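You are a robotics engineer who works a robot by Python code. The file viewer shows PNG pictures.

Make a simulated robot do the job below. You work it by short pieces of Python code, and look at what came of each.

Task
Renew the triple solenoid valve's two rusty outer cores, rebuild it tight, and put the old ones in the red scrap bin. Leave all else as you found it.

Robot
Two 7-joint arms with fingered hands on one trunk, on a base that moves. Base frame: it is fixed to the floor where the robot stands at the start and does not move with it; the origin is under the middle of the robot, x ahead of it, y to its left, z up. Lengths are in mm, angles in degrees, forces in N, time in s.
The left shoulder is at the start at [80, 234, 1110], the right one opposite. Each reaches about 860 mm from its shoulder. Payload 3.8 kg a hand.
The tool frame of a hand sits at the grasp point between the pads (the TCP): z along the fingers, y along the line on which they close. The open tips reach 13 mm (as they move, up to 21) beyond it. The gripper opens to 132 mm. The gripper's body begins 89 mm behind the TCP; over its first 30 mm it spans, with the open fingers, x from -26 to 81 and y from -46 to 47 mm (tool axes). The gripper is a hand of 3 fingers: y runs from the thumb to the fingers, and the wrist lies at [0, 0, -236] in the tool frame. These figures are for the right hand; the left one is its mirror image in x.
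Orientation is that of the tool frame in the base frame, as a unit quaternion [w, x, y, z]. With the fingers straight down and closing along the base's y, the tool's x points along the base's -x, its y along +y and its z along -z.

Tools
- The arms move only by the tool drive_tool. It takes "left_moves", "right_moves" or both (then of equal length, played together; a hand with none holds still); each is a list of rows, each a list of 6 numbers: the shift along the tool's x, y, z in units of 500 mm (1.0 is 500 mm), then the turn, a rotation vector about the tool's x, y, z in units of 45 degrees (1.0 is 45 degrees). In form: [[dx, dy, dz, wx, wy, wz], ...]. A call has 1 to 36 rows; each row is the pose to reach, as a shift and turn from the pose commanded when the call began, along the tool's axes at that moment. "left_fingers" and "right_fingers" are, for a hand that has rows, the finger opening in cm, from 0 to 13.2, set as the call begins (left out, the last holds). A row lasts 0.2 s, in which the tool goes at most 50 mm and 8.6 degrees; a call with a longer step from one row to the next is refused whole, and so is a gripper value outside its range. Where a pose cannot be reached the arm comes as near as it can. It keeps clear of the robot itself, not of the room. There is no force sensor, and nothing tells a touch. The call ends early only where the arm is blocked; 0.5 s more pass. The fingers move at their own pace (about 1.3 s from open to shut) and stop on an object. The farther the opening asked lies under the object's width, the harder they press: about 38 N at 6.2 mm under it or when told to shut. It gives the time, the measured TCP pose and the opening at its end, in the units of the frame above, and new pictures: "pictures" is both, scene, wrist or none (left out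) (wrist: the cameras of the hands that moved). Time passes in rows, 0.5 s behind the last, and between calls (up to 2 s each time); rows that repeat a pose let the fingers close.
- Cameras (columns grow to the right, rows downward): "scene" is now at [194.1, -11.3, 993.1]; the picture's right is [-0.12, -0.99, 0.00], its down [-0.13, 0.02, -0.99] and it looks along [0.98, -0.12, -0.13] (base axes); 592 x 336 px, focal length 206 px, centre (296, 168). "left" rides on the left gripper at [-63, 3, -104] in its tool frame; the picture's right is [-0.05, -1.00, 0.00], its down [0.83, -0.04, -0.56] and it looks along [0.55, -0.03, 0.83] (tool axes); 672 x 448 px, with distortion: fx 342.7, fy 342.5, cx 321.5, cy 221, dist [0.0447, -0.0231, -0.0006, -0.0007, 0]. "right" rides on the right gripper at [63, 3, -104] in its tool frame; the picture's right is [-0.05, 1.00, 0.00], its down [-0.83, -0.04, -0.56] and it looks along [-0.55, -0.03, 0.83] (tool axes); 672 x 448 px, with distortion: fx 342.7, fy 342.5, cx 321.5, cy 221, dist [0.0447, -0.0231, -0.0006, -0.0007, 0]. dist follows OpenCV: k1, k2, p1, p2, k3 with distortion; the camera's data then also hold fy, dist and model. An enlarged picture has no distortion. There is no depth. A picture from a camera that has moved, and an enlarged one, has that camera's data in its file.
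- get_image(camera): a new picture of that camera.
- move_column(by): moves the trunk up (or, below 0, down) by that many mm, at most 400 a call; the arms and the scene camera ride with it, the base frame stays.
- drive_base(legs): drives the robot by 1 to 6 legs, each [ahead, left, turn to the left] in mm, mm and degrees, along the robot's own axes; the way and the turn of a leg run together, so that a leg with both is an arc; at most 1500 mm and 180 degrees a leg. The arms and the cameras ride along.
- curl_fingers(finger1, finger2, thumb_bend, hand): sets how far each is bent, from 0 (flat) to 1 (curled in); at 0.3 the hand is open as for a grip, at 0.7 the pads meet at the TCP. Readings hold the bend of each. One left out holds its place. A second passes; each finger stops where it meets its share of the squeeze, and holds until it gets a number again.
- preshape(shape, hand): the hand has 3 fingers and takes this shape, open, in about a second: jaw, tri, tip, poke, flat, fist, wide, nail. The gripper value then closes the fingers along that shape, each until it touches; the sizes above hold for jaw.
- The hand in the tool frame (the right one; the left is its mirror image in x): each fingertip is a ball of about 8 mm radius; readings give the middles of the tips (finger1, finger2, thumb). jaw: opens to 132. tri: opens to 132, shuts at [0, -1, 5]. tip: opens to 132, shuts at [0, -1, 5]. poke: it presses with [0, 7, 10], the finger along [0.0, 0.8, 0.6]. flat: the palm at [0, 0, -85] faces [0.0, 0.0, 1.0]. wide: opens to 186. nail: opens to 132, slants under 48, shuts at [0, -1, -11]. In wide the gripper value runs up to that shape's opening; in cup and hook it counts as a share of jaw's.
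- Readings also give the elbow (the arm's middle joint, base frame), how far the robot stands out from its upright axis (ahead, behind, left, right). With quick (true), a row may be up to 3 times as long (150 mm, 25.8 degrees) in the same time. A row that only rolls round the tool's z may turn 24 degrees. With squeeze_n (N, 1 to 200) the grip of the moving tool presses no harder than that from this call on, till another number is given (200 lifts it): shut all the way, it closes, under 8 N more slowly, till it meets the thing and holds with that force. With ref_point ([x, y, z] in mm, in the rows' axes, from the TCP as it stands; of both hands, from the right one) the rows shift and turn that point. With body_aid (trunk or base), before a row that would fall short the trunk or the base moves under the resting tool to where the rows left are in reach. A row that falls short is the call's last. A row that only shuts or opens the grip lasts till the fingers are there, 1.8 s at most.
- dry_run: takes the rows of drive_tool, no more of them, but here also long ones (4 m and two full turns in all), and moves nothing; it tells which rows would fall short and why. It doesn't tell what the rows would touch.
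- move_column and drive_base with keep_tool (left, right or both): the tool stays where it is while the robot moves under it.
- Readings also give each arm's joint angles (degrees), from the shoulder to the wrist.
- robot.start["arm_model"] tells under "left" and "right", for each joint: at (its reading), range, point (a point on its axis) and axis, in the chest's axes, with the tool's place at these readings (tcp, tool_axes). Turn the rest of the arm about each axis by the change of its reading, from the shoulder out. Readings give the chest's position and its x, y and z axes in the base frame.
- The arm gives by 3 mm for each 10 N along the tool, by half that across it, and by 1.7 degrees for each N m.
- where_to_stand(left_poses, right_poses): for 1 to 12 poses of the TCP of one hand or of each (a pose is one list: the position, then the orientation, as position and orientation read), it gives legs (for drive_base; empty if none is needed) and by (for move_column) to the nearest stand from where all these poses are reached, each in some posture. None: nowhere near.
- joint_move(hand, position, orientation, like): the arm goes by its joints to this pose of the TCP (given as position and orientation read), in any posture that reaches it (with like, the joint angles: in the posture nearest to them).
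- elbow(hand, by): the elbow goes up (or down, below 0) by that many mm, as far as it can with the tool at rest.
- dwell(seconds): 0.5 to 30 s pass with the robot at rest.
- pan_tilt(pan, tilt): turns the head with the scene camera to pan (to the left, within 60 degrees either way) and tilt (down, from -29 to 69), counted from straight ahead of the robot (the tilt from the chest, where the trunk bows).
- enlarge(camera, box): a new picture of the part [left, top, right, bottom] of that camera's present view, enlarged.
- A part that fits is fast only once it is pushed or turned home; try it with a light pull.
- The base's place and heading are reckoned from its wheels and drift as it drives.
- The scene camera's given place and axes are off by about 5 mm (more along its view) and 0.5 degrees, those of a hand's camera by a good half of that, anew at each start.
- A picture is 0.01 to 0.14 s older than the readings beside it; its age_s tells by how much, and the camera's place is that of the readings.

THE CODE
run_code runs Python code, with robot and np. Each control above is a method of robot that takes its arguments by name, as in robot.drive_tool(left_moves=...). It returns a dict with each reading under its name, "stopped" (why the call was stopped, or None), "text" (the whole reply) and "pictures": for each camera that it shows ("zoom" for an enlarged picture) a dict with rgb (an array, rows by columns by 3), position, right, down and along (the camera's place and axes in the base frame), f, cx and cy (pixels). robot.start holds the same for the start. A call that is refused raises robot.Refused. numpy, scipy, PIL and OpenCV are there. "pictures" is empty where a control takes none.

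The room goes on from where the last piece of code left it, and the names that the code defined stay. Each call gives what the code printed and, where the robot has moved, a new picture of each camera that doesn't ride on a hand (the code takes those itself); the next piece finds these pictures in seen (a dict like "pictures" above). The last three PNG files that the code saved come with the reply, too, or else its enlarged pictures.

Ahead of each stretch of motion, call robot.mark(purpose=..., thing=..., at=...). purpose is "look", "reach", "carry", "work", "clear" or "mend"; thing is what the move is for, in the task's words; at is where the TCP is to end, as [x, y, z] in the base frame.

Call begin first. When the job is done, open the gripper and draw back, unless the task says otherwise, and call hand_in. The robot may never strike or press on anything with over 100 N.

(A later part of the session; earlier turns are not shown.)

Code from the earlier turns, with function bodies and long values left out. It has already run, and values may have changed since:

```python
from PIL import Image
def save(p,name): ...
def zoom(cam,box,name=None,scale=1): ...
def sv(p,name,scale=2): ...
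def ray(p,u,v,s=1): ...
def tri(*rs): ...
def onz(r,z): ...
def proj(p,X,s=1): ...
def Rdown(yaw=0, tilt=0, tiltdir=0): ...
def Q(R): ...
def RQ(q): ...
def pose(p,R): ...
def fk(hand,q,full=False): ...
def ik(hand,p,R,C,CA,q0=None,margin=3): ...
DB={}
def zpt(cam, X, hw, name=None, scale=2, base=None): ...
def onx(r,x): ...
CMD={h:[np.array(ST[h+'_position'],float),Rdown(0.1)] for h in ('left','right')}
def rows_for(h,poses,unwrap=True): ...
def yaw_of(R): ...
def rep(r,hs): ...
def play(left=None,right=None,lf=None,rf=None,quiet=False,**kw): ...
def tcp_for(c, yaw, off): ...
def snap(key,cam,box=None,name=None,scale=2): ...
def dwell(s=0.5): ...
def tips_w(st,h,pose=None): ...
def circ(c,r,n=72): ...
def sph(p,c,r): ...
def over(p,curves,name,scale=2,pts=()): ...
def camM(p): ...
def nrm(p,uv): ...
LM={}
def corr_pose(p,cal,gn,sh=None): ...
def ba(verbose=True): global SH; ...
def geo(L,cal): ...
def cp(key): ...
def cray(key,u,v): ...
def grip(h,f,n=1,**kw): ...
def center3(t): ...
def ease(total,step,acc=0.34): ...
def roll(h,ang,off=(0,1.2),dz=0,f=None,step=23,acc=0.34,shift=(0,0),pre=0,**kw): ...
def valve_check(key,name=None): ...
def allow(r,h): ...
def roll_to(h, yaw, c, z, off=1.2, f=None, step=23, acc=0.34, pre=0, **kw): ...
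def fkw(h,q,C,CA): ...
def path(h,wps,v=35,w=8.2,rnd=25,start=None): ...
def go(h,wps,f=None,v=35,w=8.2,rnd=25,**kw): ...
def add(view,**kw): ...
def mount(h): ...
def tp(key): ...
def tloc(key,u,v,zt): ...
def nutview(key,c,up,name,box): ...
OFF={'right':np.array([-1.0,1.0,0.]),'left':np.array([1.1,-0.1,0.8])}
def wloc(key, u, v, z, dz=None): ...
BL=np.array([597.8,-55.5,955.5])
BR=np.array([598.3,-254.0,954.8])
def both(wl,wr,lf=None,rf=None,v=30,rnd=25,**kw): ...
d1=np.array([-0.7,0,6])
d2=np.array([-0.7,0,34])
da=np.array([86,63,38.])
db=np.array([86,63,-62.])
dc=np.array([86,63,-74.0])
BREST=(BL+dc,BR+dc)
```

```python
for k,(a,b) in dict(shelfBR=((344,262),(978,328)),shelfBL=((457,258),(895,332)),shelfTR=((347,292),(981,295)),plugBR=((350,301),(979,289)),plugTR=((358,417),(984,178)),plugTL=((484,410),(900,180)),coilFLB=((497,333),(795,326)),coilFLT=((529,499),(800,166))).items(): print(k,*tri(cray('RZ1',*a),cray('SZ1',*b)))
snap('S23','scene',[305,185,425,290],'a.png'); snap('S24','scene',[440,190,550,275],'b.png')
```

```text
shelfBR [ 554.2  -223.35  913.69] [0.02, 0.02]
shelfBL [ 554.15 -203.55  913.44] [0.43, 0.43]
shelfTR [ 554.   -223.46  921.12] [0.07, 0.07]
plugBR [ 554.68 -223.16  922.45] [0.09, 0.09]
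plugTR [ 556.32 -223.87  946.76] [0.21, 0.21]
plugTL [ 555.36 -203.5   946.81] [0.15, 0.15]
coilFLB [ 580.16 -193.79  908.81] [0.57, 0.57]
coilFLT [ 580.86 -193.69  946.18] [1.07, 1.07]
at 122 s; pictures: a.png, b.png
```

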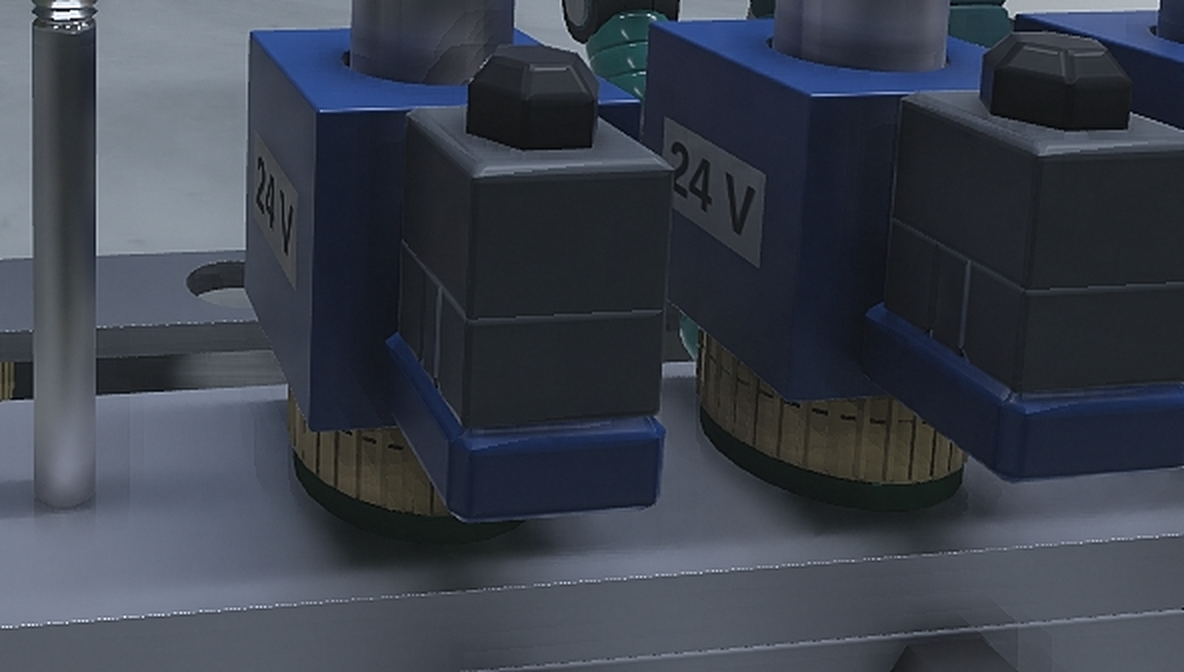

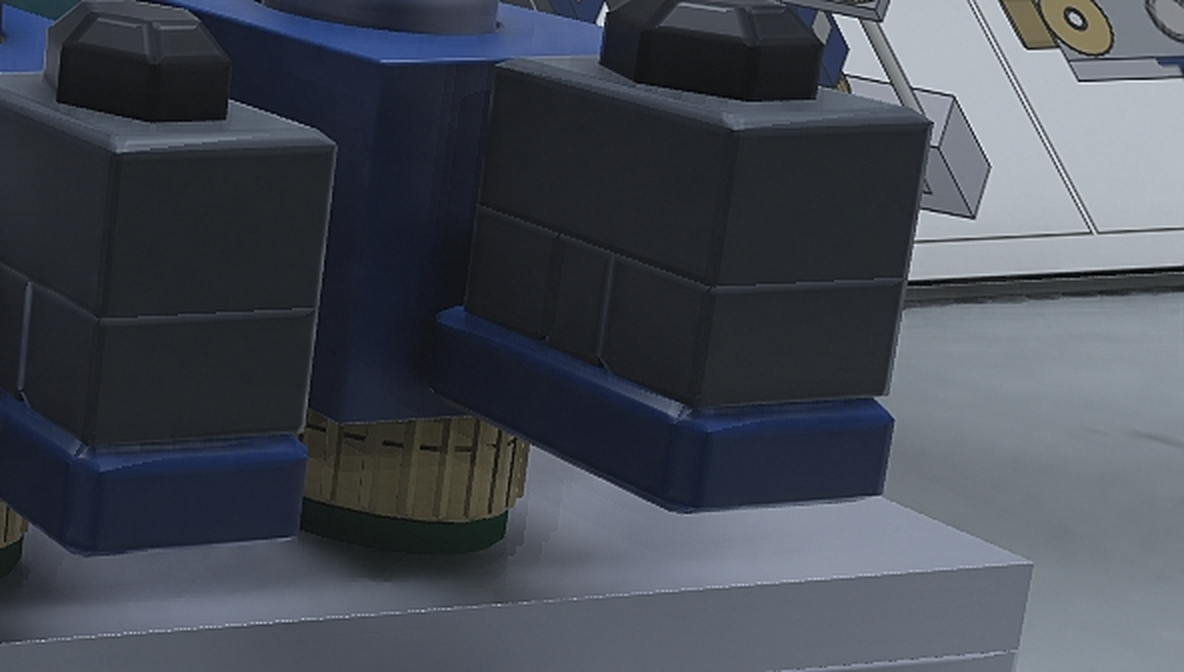

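```python
play(left=[(BREST[0]-[0,0,0.6],Rdown(90.4))],right=[(BREST[1]-[0,0,0.6],Rdown(90.4))],quiet=True)
robot.mark(purpose='clear',thing='bridge',at=[684,7,900])
r=play(left=[tuple(CMD['left'])],right=[tuple(CMD['right'])],lf=42,rf=42)
snap('L25','left',[152,90,512,330]); snap('R25','right',[160,90,520,330])
robot.mark(purpose='reach',thing='right coil',at=[585,-212,922])
bl,br=BREST
PL=path('left',[(bl+[0,0,40],90.4),(bl+[0,0,110],60),([680,20,1010],-40)],v=[20,30,30],rnd=30)
PR=path('right',[(br+[0,0,40],90.4),(br+[0,0,115],110),([585,-212.6,1005],250),([585,-212.6,985],270.4)],v=[20,30,30,20],rnd=30)
print(len(PL),len(PR))
r=play(left=PL[:7],right=PR[:7],quiet=True); print(PR[6][0])
r=play(left=PL[7:],right=PR[7:],rf=76,lf=30)
snap('R26','right',[100,60,580,380],'a.png'); snap('S26','scene',[330,110,592,290],'b.png')
```

```text
left t 123.6 pos [684.7   9.8 880.4] err [ 0.9  2.3 -0.5] rot err [-0.   -0.   -0.32] yaw 90.4 w 41.6 tips [[-12.5, 28.7, 6.3], [12.0, 28.8, 4.7], [-0.3, -30.4, 3.4]] q [124.1, 48.3, -93.2, 107.4, -78.2, 74.0, 82.9]
right t 123.6 pos [ 684.9 -191.2  879.8] err [ 0.6 -0.2 -0.4] rot err [ 0.16  0.   -0.08] yaw 90.4 w 42.4 tips [[12.3, 28.1, 5.3], [-11.7, 29.2, 5.0], [0.0, -30.4, 3.9]] q [105.8, 68.2, -75.8, 117.5, -85.4, 84.4, 72.6]
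19 26
[ 673.31 -193.39  992.26]
left t 129.7 pos [ 680.1   20.2 1010.5] err [0.1 0.2 0.5] rot err [ 0.01  0.36 -0.35] yaw -40.0 w 30.3 tips [[-11.8, 22.7, 4.8], [12.1, 22.7, 4.8], [-0.8, -23.9, 3.5]] q [123.9, 52.2, -72.9, 104.7, -71.3, 94.4, -48.9]
right t 129.7 pos [ 585.8 -211.8  986. ] err [0.8 0.8 1. ] rot err [-0.16 -0.16 -0.16] yaw 270.4 w 75.6 tips [[12.3, 44.7, 5.7], [-11.6, 46.3, 5.1], [0.3, -47.8, 4.6]] q [100.7, 75.1, -48.4, 134.4, -70.0, 100.9, -94.5]
at 130 s; pictures: scene, a.png, b.png
```

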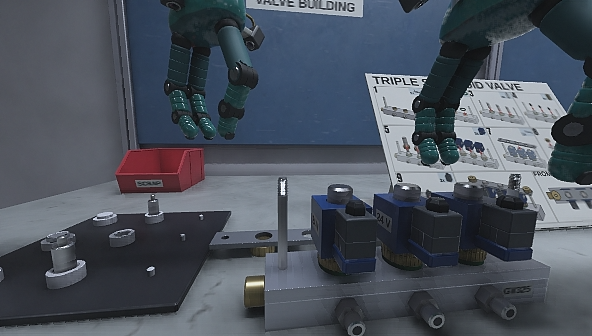

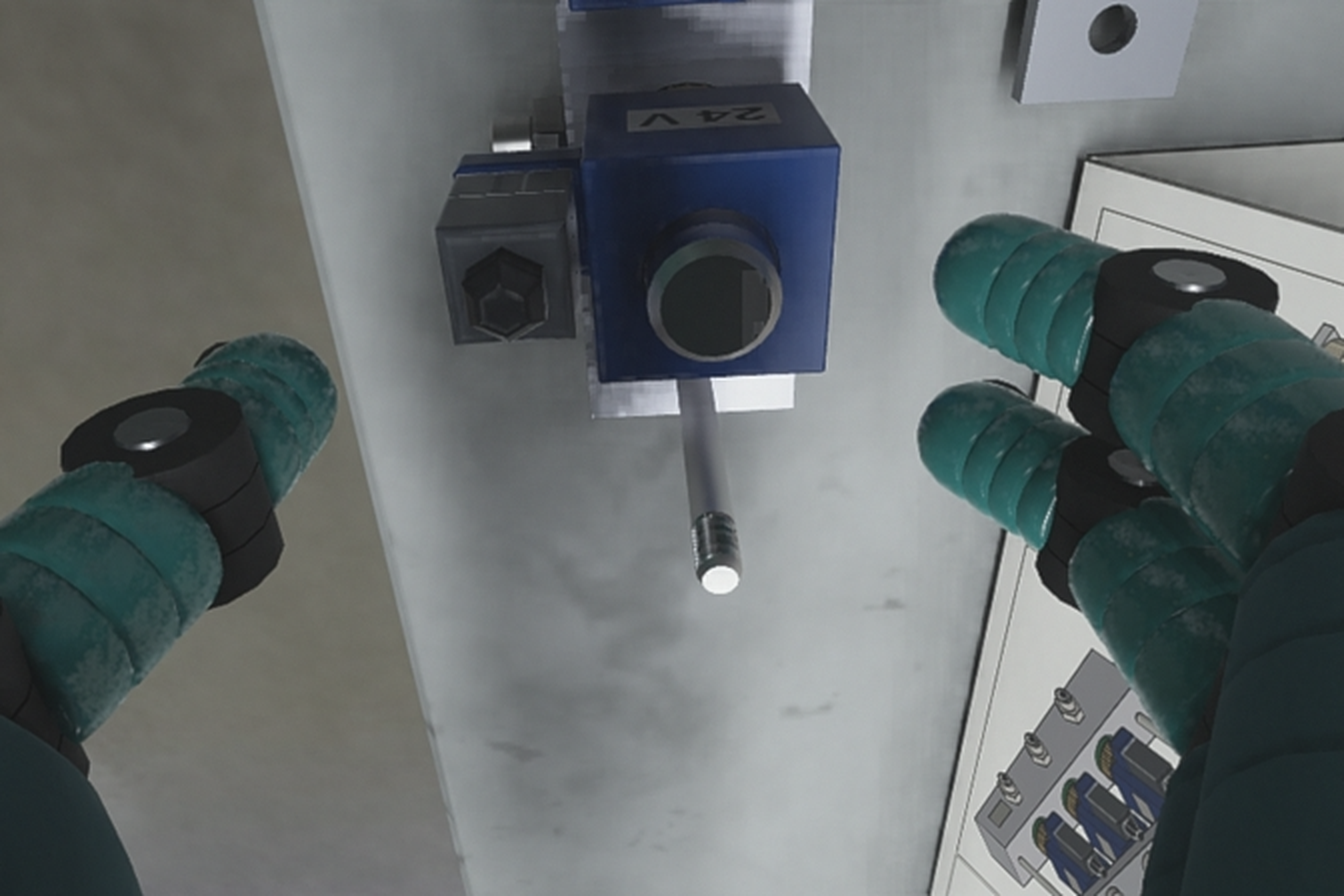

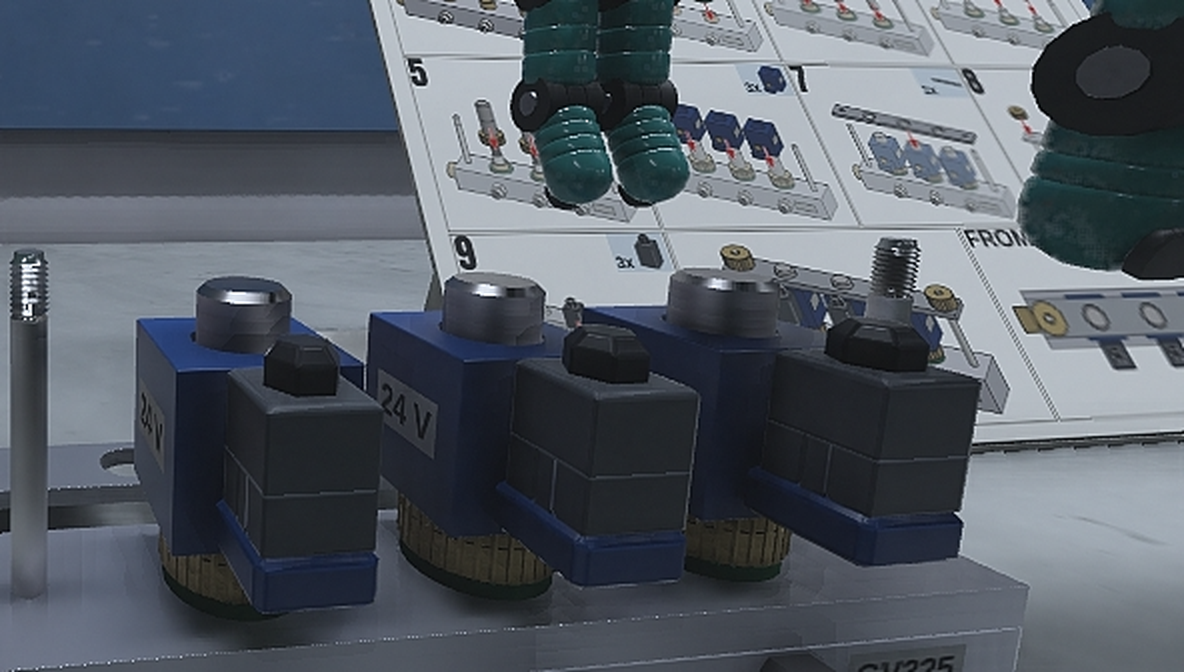

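```python
for uv,z in (((714,305),959.1),((720,579),967),((582,158),947),((840,146),947),((826,371),947),((600,382),947),((437,228),947),((454,344),947),((453,174),921)): print(uv,wloc('R26',*uv,z))
```

```text
(714, 305) [ 597.46 -213.16  959.1 ]
(720, 579) [ 598.14 -259.46  967.  ]
(582, 158) [ 579.07 -194.42  947.  ]
(840, 146) [ 616.72 -194.49  947.  ]
(826, 371) [ 617.41 -232.05  947.  ]
(600, 382) [ 579.52 -232.25  947.  ]
(437, 228) [ 556.28 -204.01  947.  ]
(454, 344) [ 556.04 -223.88  947.  ]
(453, 174) [ 555.17 -204.12  921.  ]
at 130 s; pictures: none, as the robot has not moved
```

```python
CR=np.array([586.2,-213.5,921.3])
r=go('right',[(CR+[0,0,40],270.6),(CR+[0,0,10],270.6),(CR,270.6)],v=[18,20,9],rnd=8)
robot.mark(purpose='work',thing='right coil',at=[586,-213,921])
r=grip('right',0,squeeze_n=15)
snap('R27','right',[100,60,580,380],'a.png'); snap('S27','scene',[440,170,592,290],'b.png')
```

```text
right t 131.2 pos [ 586.9 -214.   920.7] err [ 0.7 -0.5 -0.6] rot err [-0.08 -0.08 -0.11] yaw 270.6 w 75.6 tips [[12.3, 44.7, 5.7], [-11.6, 46.3, 5.1], [0.3, -47.8, 4.6]] q [93.8, 74.8, -53.7, 137.4, -80.4, 95.3, -95.3]
right t 132.5 pos [ 586.5 -214.2  920.9] err [ 0.3 -0.7 -0.4] rot err [-0.08 -0.08 -0.11] yaw 270.6 w 57.2 tips [[12.2, 35.6, 5.3], [-12.5, 35.6, 4.9], [0.4, -37.9, 4.1]] q [93.8, 74.8, -53.7, 137.4, -80.3, 95.3, -95.3]
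at 133 s; pictures: scene, a.png, b.png
```

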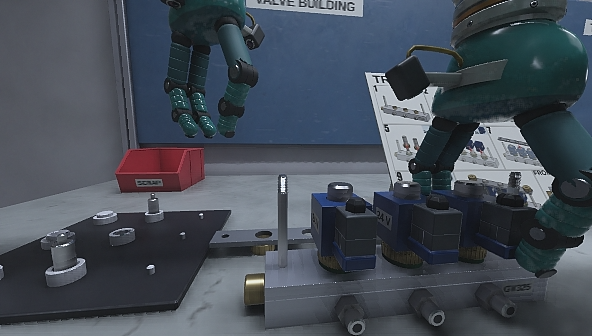

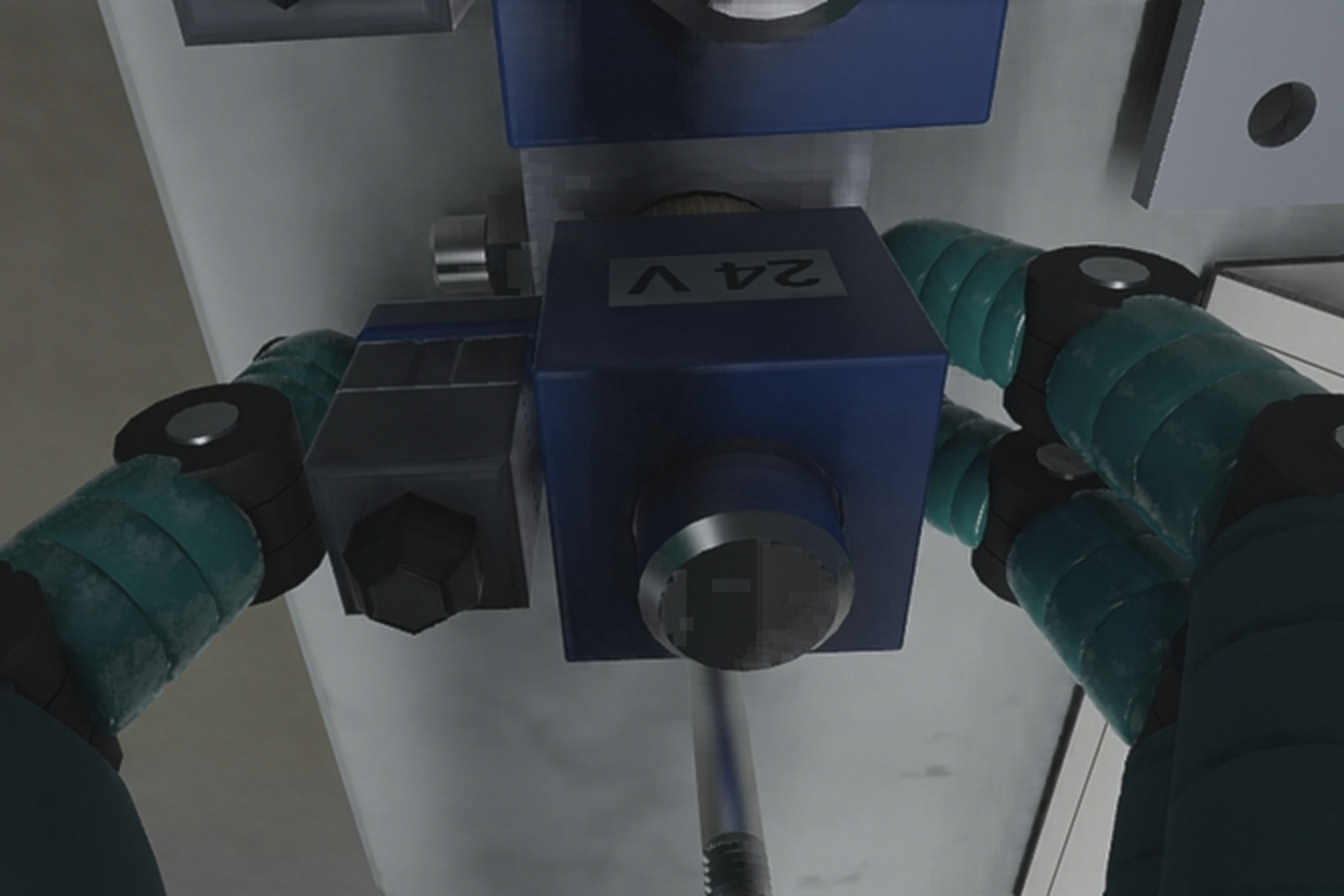

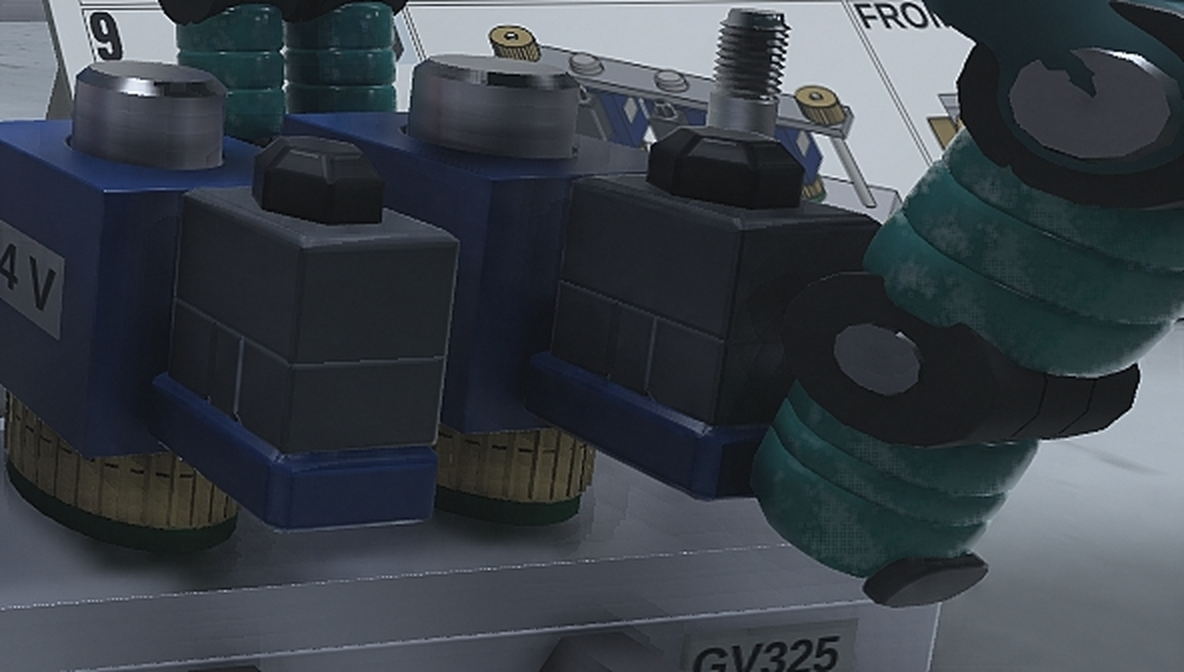

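```python
robot.mark(purpose='carry',thing='right coil',at=[580,-440,1000])
r=go('right',[(CR+[0,0,8],270.6),(CR+[0,0,70],270.6)],v=[6,13])
snap('R28','right',[100,60,580,380],'a.png'); snap('S28','scene',[380,90,592,300],'b.png')
```

```text
right t 134.6 pos [ 585.6 -214.   990.4] err [-0.6 -0.5 -0.9] rot err [-0.08 -0.08 -0.11] yaw 270.6 w 56.8 tips [[12.2, 35.6, 5.3], [-12.5, 35.6, 4.9], [0.4, -37.9, 4.1]] q [101.7, 75.6, -47.9, 133.9, -68.7, 101.5, -95.1]
at 135 s; pictures: scene, a.png, b.png
```

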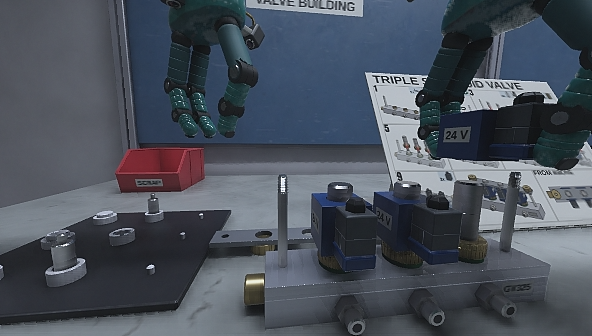

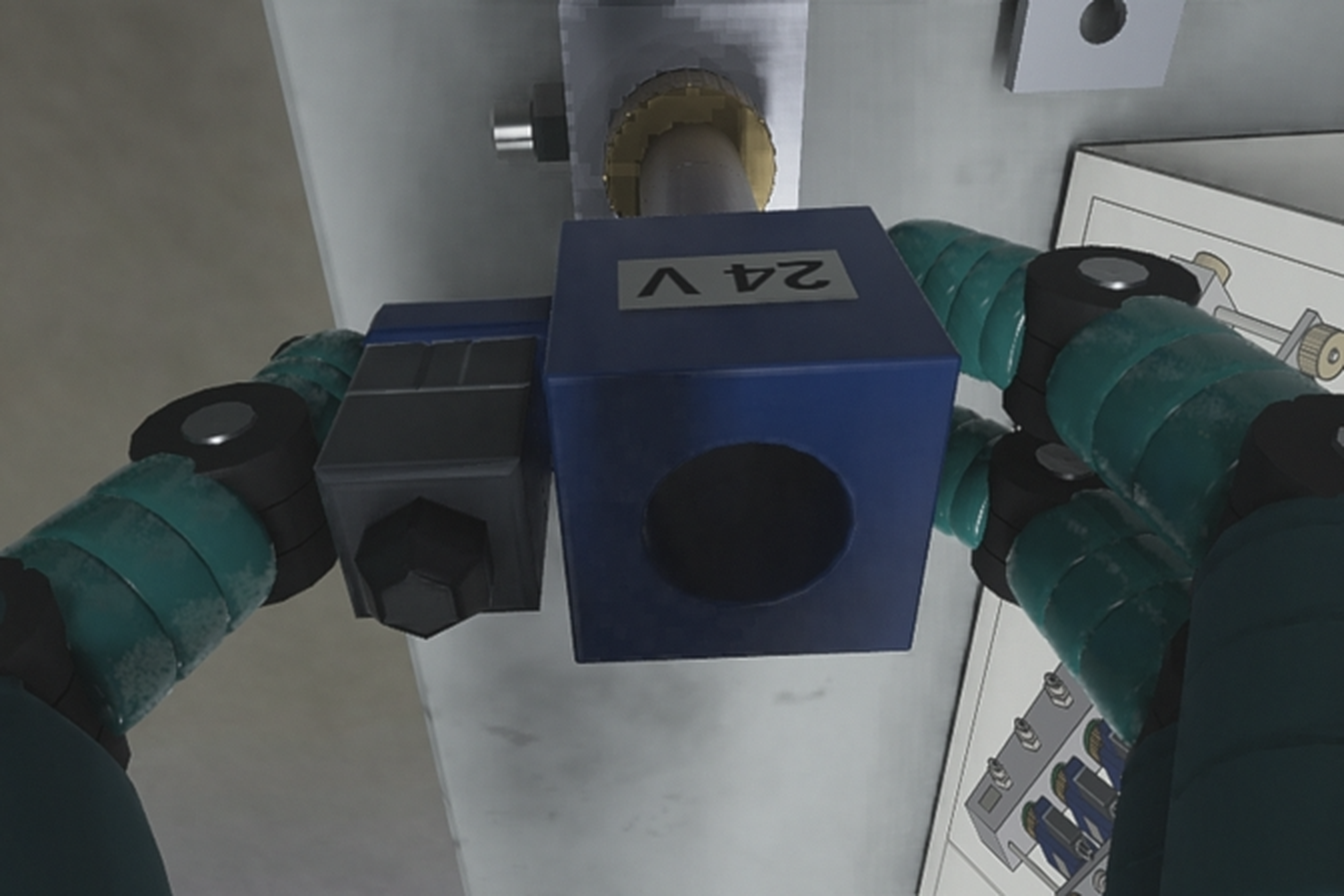

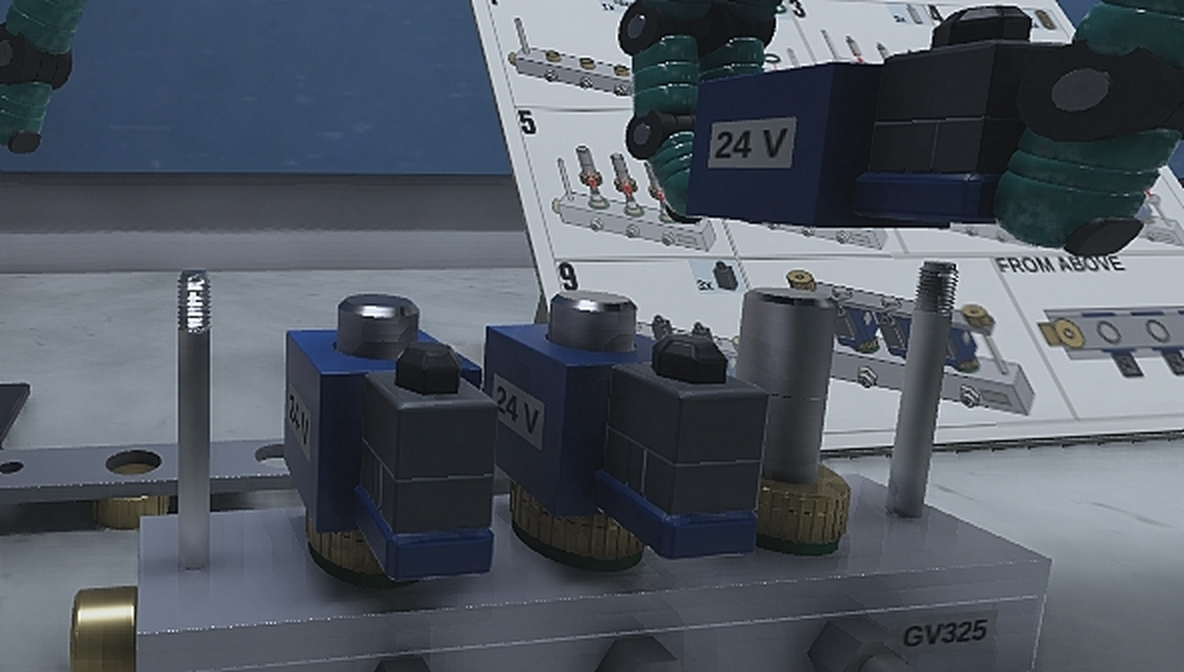

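```python
robot.mark(purpose='reach',thing='right tube',at=[597,-213,958])
tR=LM['tubeR']+OFF['left']
PR=path('right',[([586,-440,998],270.6)],v=36)
PL=path('left',[(tcp_for([tR[0],tR[1],1005],-125,1.8),-125),(tcp_for([tR[0],tR[1],982],-140,1.8),-140)],v=[26,14],rnd=25)
print(len(PL),len(PR))
r=play(left=PL,right=PR,lf=28); print(allow(r,'left'))
snap('L29','left',[152,90,512,330],'a.png'); snap('S29','scene',[400,110,592,280],'b.png')
```

```text
14 8
left t 137.9 pos [ 596.6 -211.   981.6] err [-0.25  0.97 -0.4 ] rot err [ 0.11  0.04 -0.12] yaw -140.0 w 27.3 tips [[-11.8, 22.2, 5.7], [12.5, 22.2, 5.7], [-0.1, -23.2, 3.6]] q [128.0, 11.3, -67.7, 81.3, -79.8, 96.7, -131.2]
right t 137.9 pos [ 586.8 -439.8  997.5] err [ 0.8  0.2 -0.5] rot err [-0.08 -0.08 -0.11] yaw 270.6 w 56.4 tips [[12.2, 35.6, 5.3], [-12.5, 35.6, 4.9], [0.4, -37.9, 4.1]] q [85.2, 120.8, -51.0, 123.3, -64.4, 88.7, -150.6]
[40.0, -330.0]
at 138 s; pictures: scene, a.png, b.png
```

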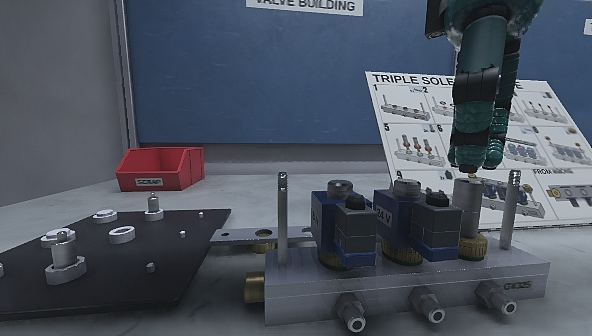

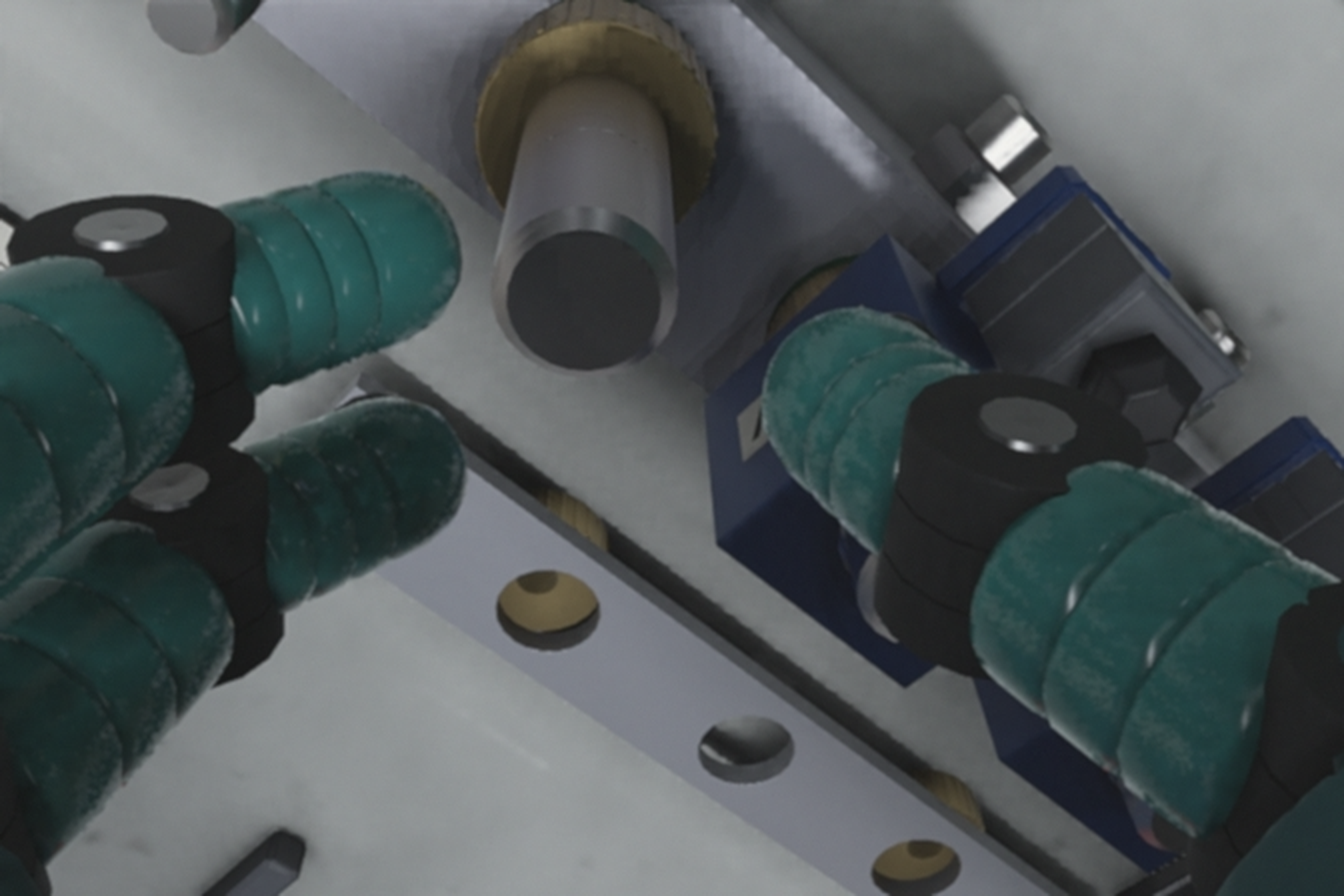

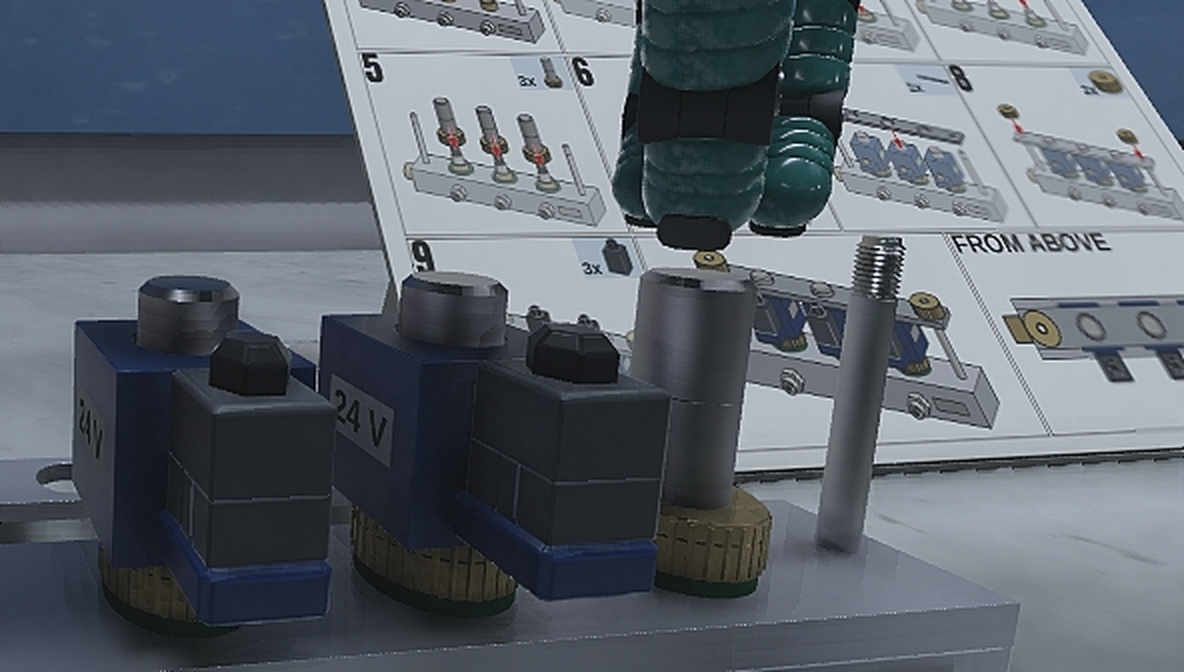

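```python
a=wloc('L29',584,300,959.1); print(a,wloc('L29',597,135,908))
TR=a[:2]
go('left',[(tcp_for([TR[0],TR[1],968],-137,1.8),-137),(tcp_for([TR[0],TR[1],957.8],-137,1.8),-137)],v=[12,9],f=25)
robot.mark(purpose='work',thing='right tube',at=[598,-213,960])
r=grip('left',0,squeeze_n=200); print(center3(r['left_fingertips']))
snap('L30','left',[152,90,512,330],'a.png'); snap('S30','scene',[440,225,540,282],'b.png')
r=roll_to('left',-97,TR,957.9,off=1.8,step=12); print(center3(r['left_fingertips']))
snap('L31','left',[152,90,512,330],'c.png'); snap('S31','scene',[440,225,540,282])
a=DB['S30']['rgb'];b=DB['S31']['rgb']; Image.fromarray(np.vstack([a,b])).resize((888,1008)).save('b.png')
```

```text
[ 598.51 -213.91  959.9 ] [ 597.72 -214.42  908.8 ]
left t 139.0 pos [ 597.3 -210.9  955.9] err [ 0.02  1.69 -1.9 ] rot err [ 0.04 -0.11 -0.18] yaw -137.0 w 25.4 tips [[-12.1, 21.8, 6.2], [12.0, 19.2, 4.9], [-0.1, -21.7, 4.5]] q [126.6, 11.0, -70.5, 82.3, -80.9, 93.7, -127.9]
left t 140.3 pos [ 596.3 -211.   954.9] err [-0.98  1.59 -2.9 ] rot err [ 0.15 -0.06 -0.18] yaw -137.0 w 8.8 tips [[-11.7, 11.8, 5.5], [12.0, 12.1, 5.0], [-1.0, -12.8, 3.7]] q [126.6, 11.1, -70.6, 82.4, -80.9, 93.7, -127.9]
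(array([0.27, 2.38]), np.float64(15.233055359986308))
left t 141.8 pos [ 596.2 -212.7  956.1] err [-0.52  0.99 -1.8 ] rot err [ 0.09  0.08 -0.13] yaw -97.0 w 8.9 tips [[-11.7, 11.8, 5.5], [12.0, 12.1, 5.0], [0.3, -12.3, 4.0]] q [127.9, 11.4, -72.1, 82.2, -79.2, 92.1, -88.2]
(array([0.27, 2.72]), np.float64(15.021068531411212))
at 142 s; pictures: scene, a.png, c.png, b.png
```

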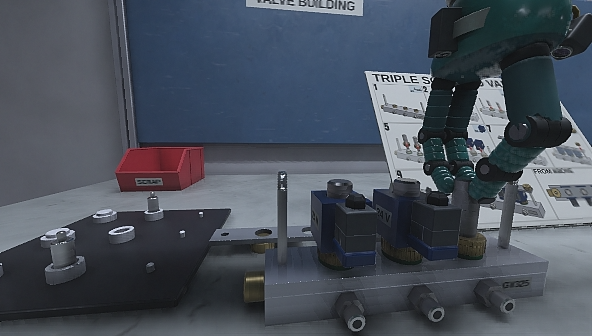

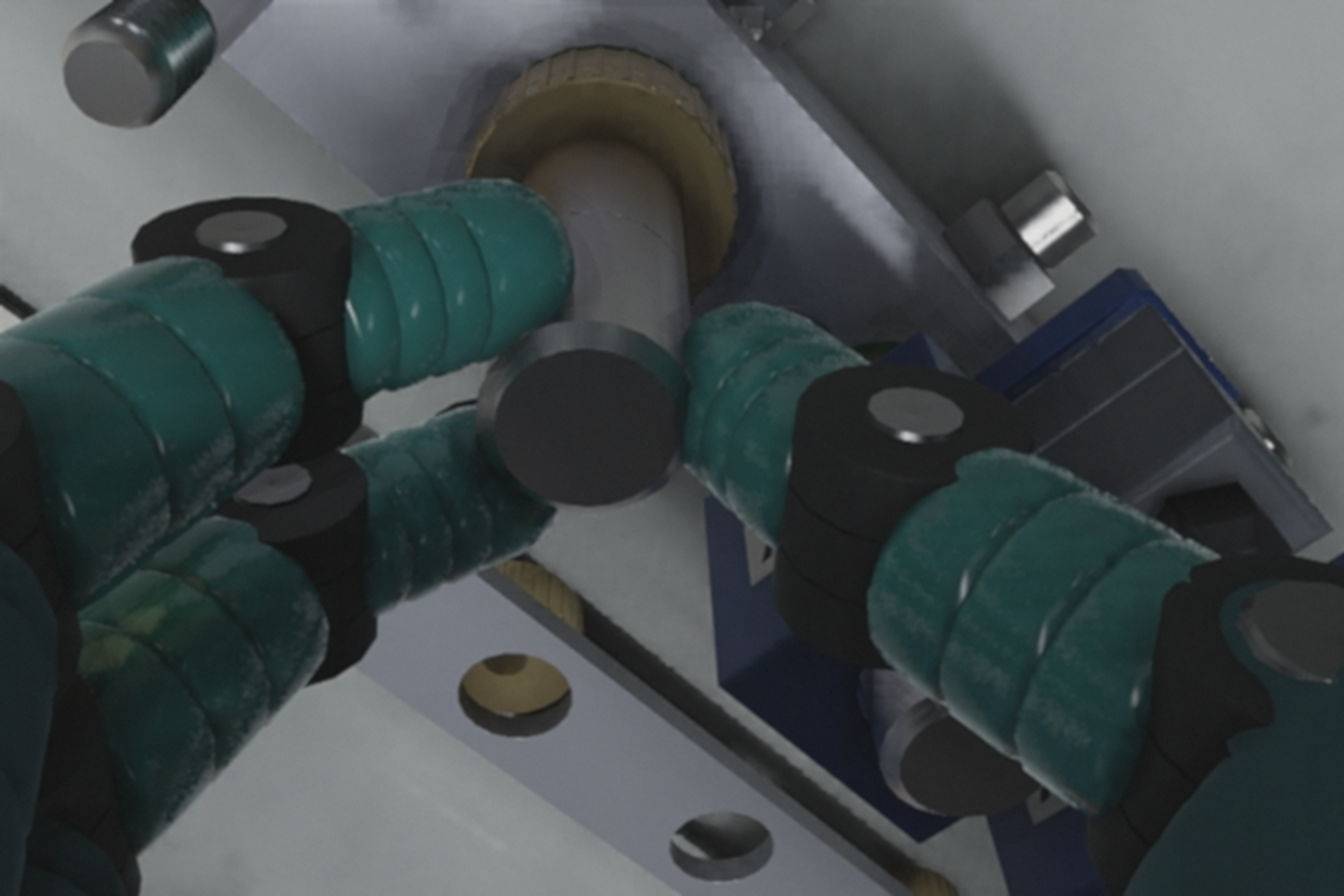

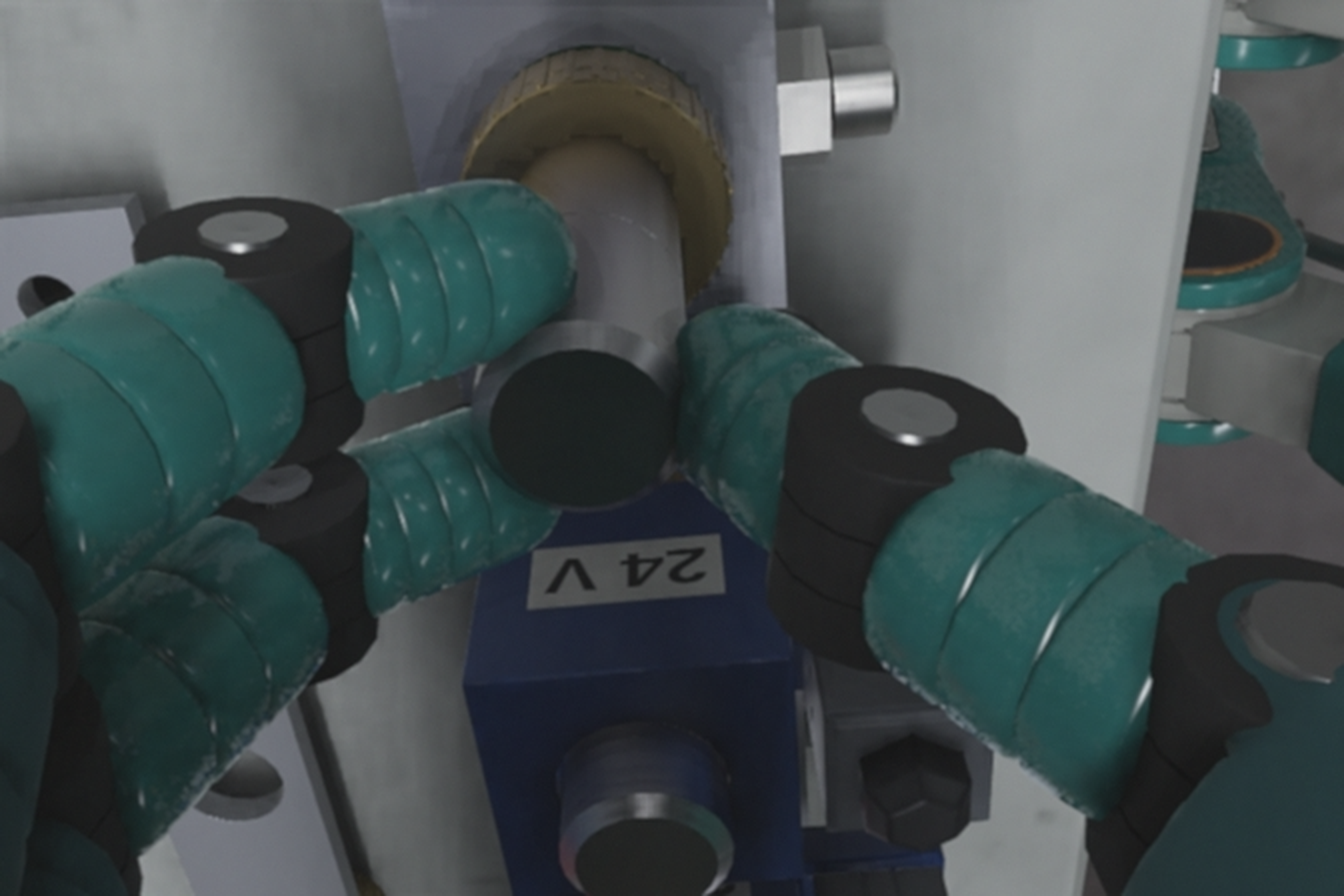

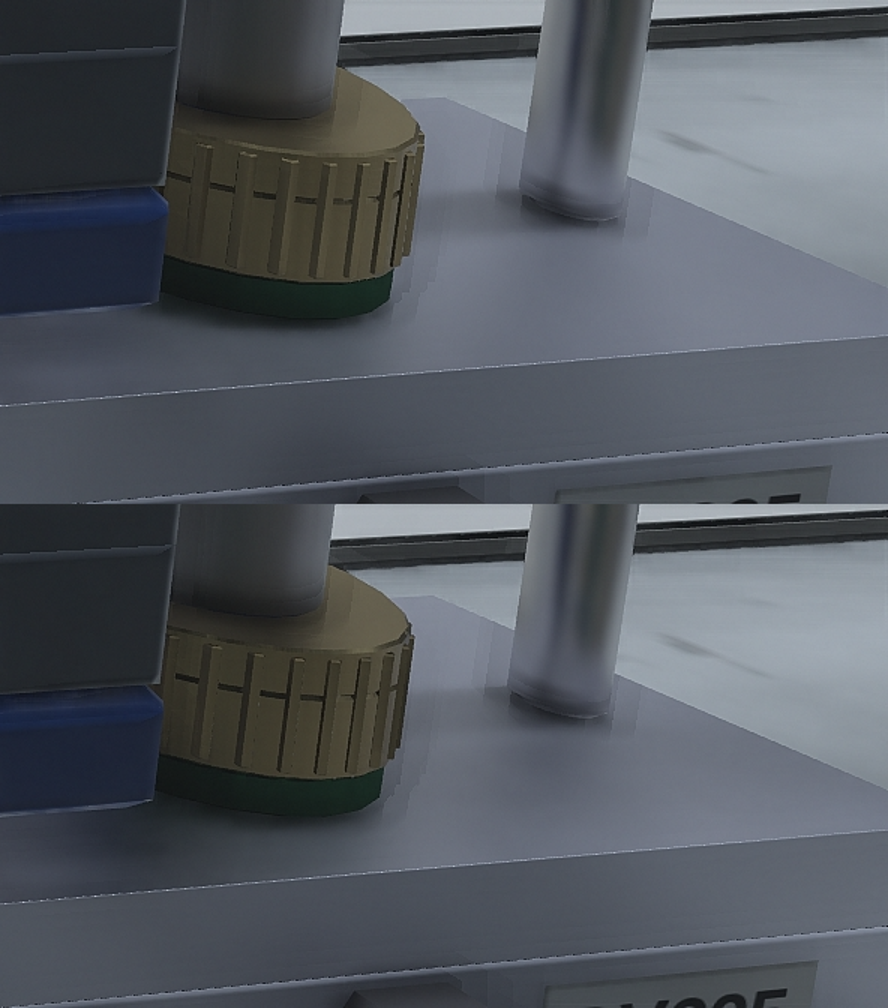

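```python
VK=('bodyFRB','bodyFRT','bodyFLB','nozL','nozM','nozR','studL','studR','tubeL','tubeM','matFR','cardc')
snap('S31b','scene',[160,160,570,336]); over(cp('S31b'),[],'a.png',pts=[LM[k] for k in VK])
snap('S31c','scene',[465,245,575,330]); over(cp('S31c'),[],'b.png',pts=[LM[k] for k in VK])
snap('S31d','scene',[250,270,370,336]); over(cp('S31d'),[],'c.png',pts=[LM[k] for k in VK])
for k in ('S30','S31'): print(DB[k]['position'],DB[k]['along'].tolist())
```

```text
[432.6 -40.7 992.8] [0.9841, -0.118, -0.1326]
[433.  -41.2 992.7] [0.9841, -0.1179, -0.133]
at 142 s; pictures: a.png, b.png, c.png
```

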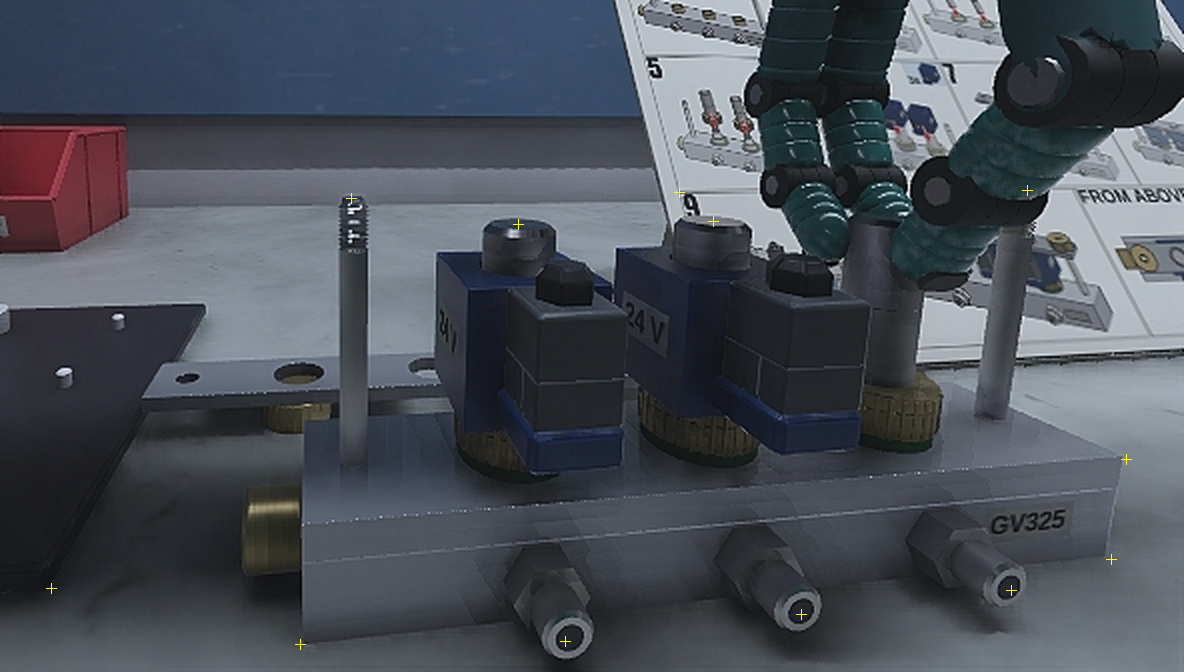

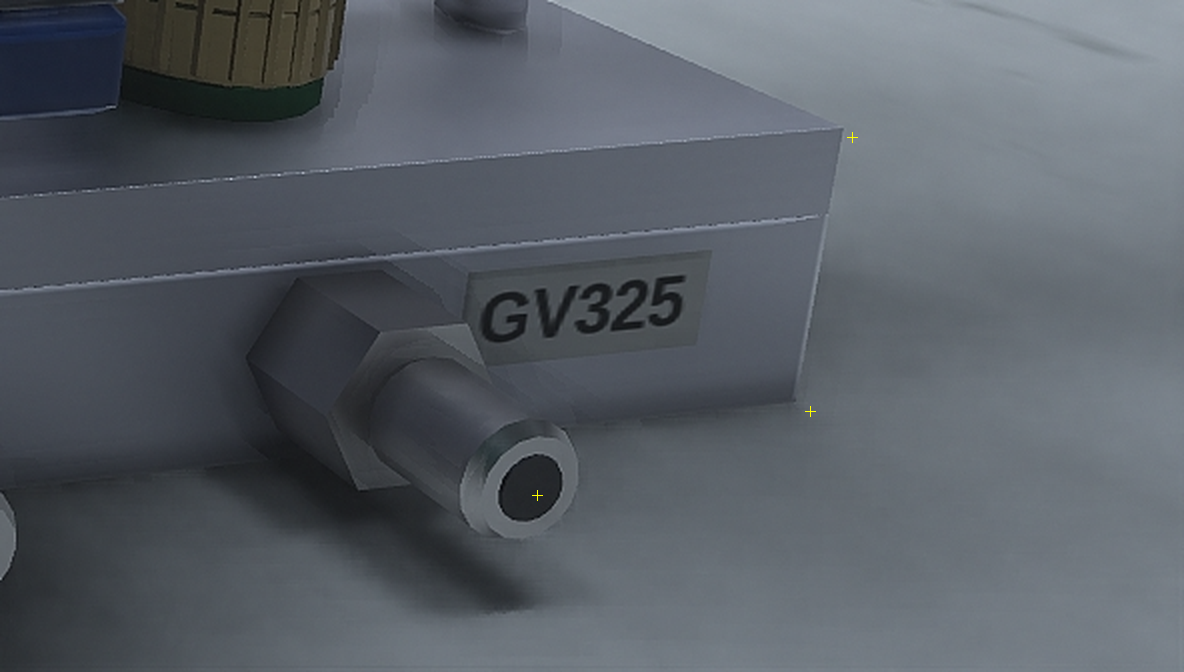

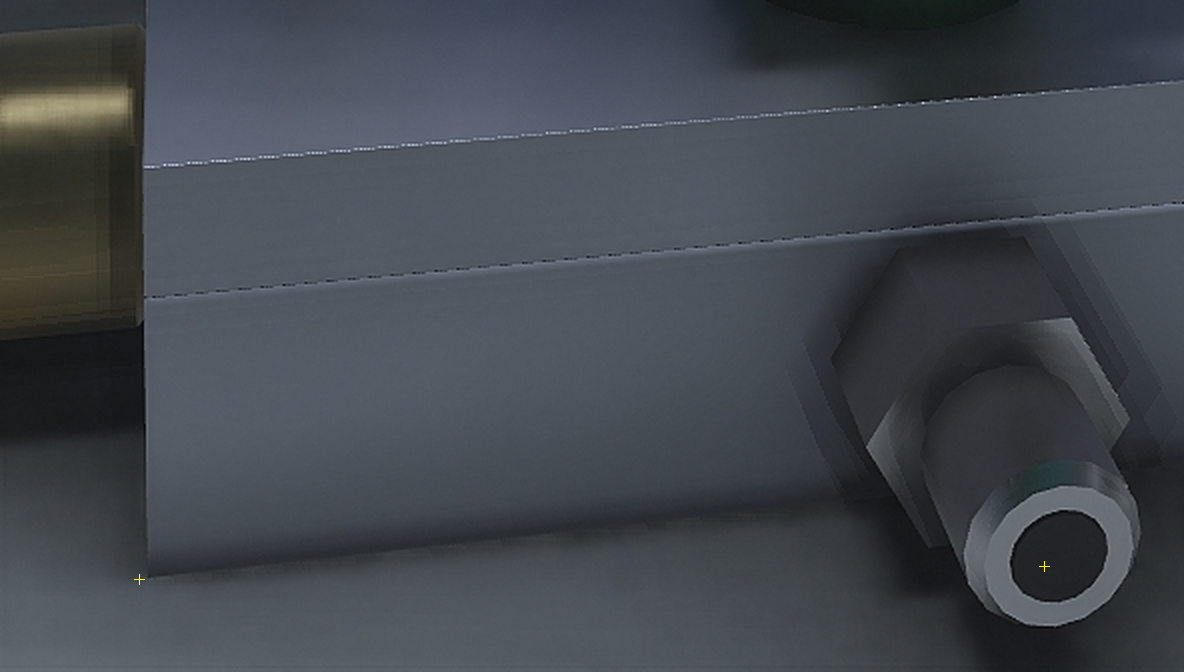

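```python
TR=(CMD['left'][0]+CMD['left'][1].apply([0,2.5,0]))[:2]*0.5+TR*0.5
r=roll_to('left',137,TR,958.9,off=2.4,f=0,squeeze_n=22,acc=0.5); print(center3(r['left_fingertips']))
snap('L32','left',[152,90,512,330],'a.png'); snap('S32','scene',[440,225,540,282])
a=DB['S31']['rgb'];b=DB['S32']['rgb']; Image.fromarray(np.vstack([a,b])).resize((888,1008)).save('b.png')
```

```text
left t 144.8 pos [ 600.9 -211.6  957.5] err [ 0.41  0.6  -1.4 ] rot err [-0.11  0.04 -0.28] yaw 137.0 w 8.7 tips [[-11.7, 11.8, 5.5], [12.0, 12.1, 5.0], [0.2, -13.1, 4.4]] q [142.9, 13.9, -91.9, 81.8, -59.8, 75.0, 138.5]
(array([0.27, 2.23]), np.float64(15.328663233629776))
at 145 s; pictures: scene, a.png, b.png
```

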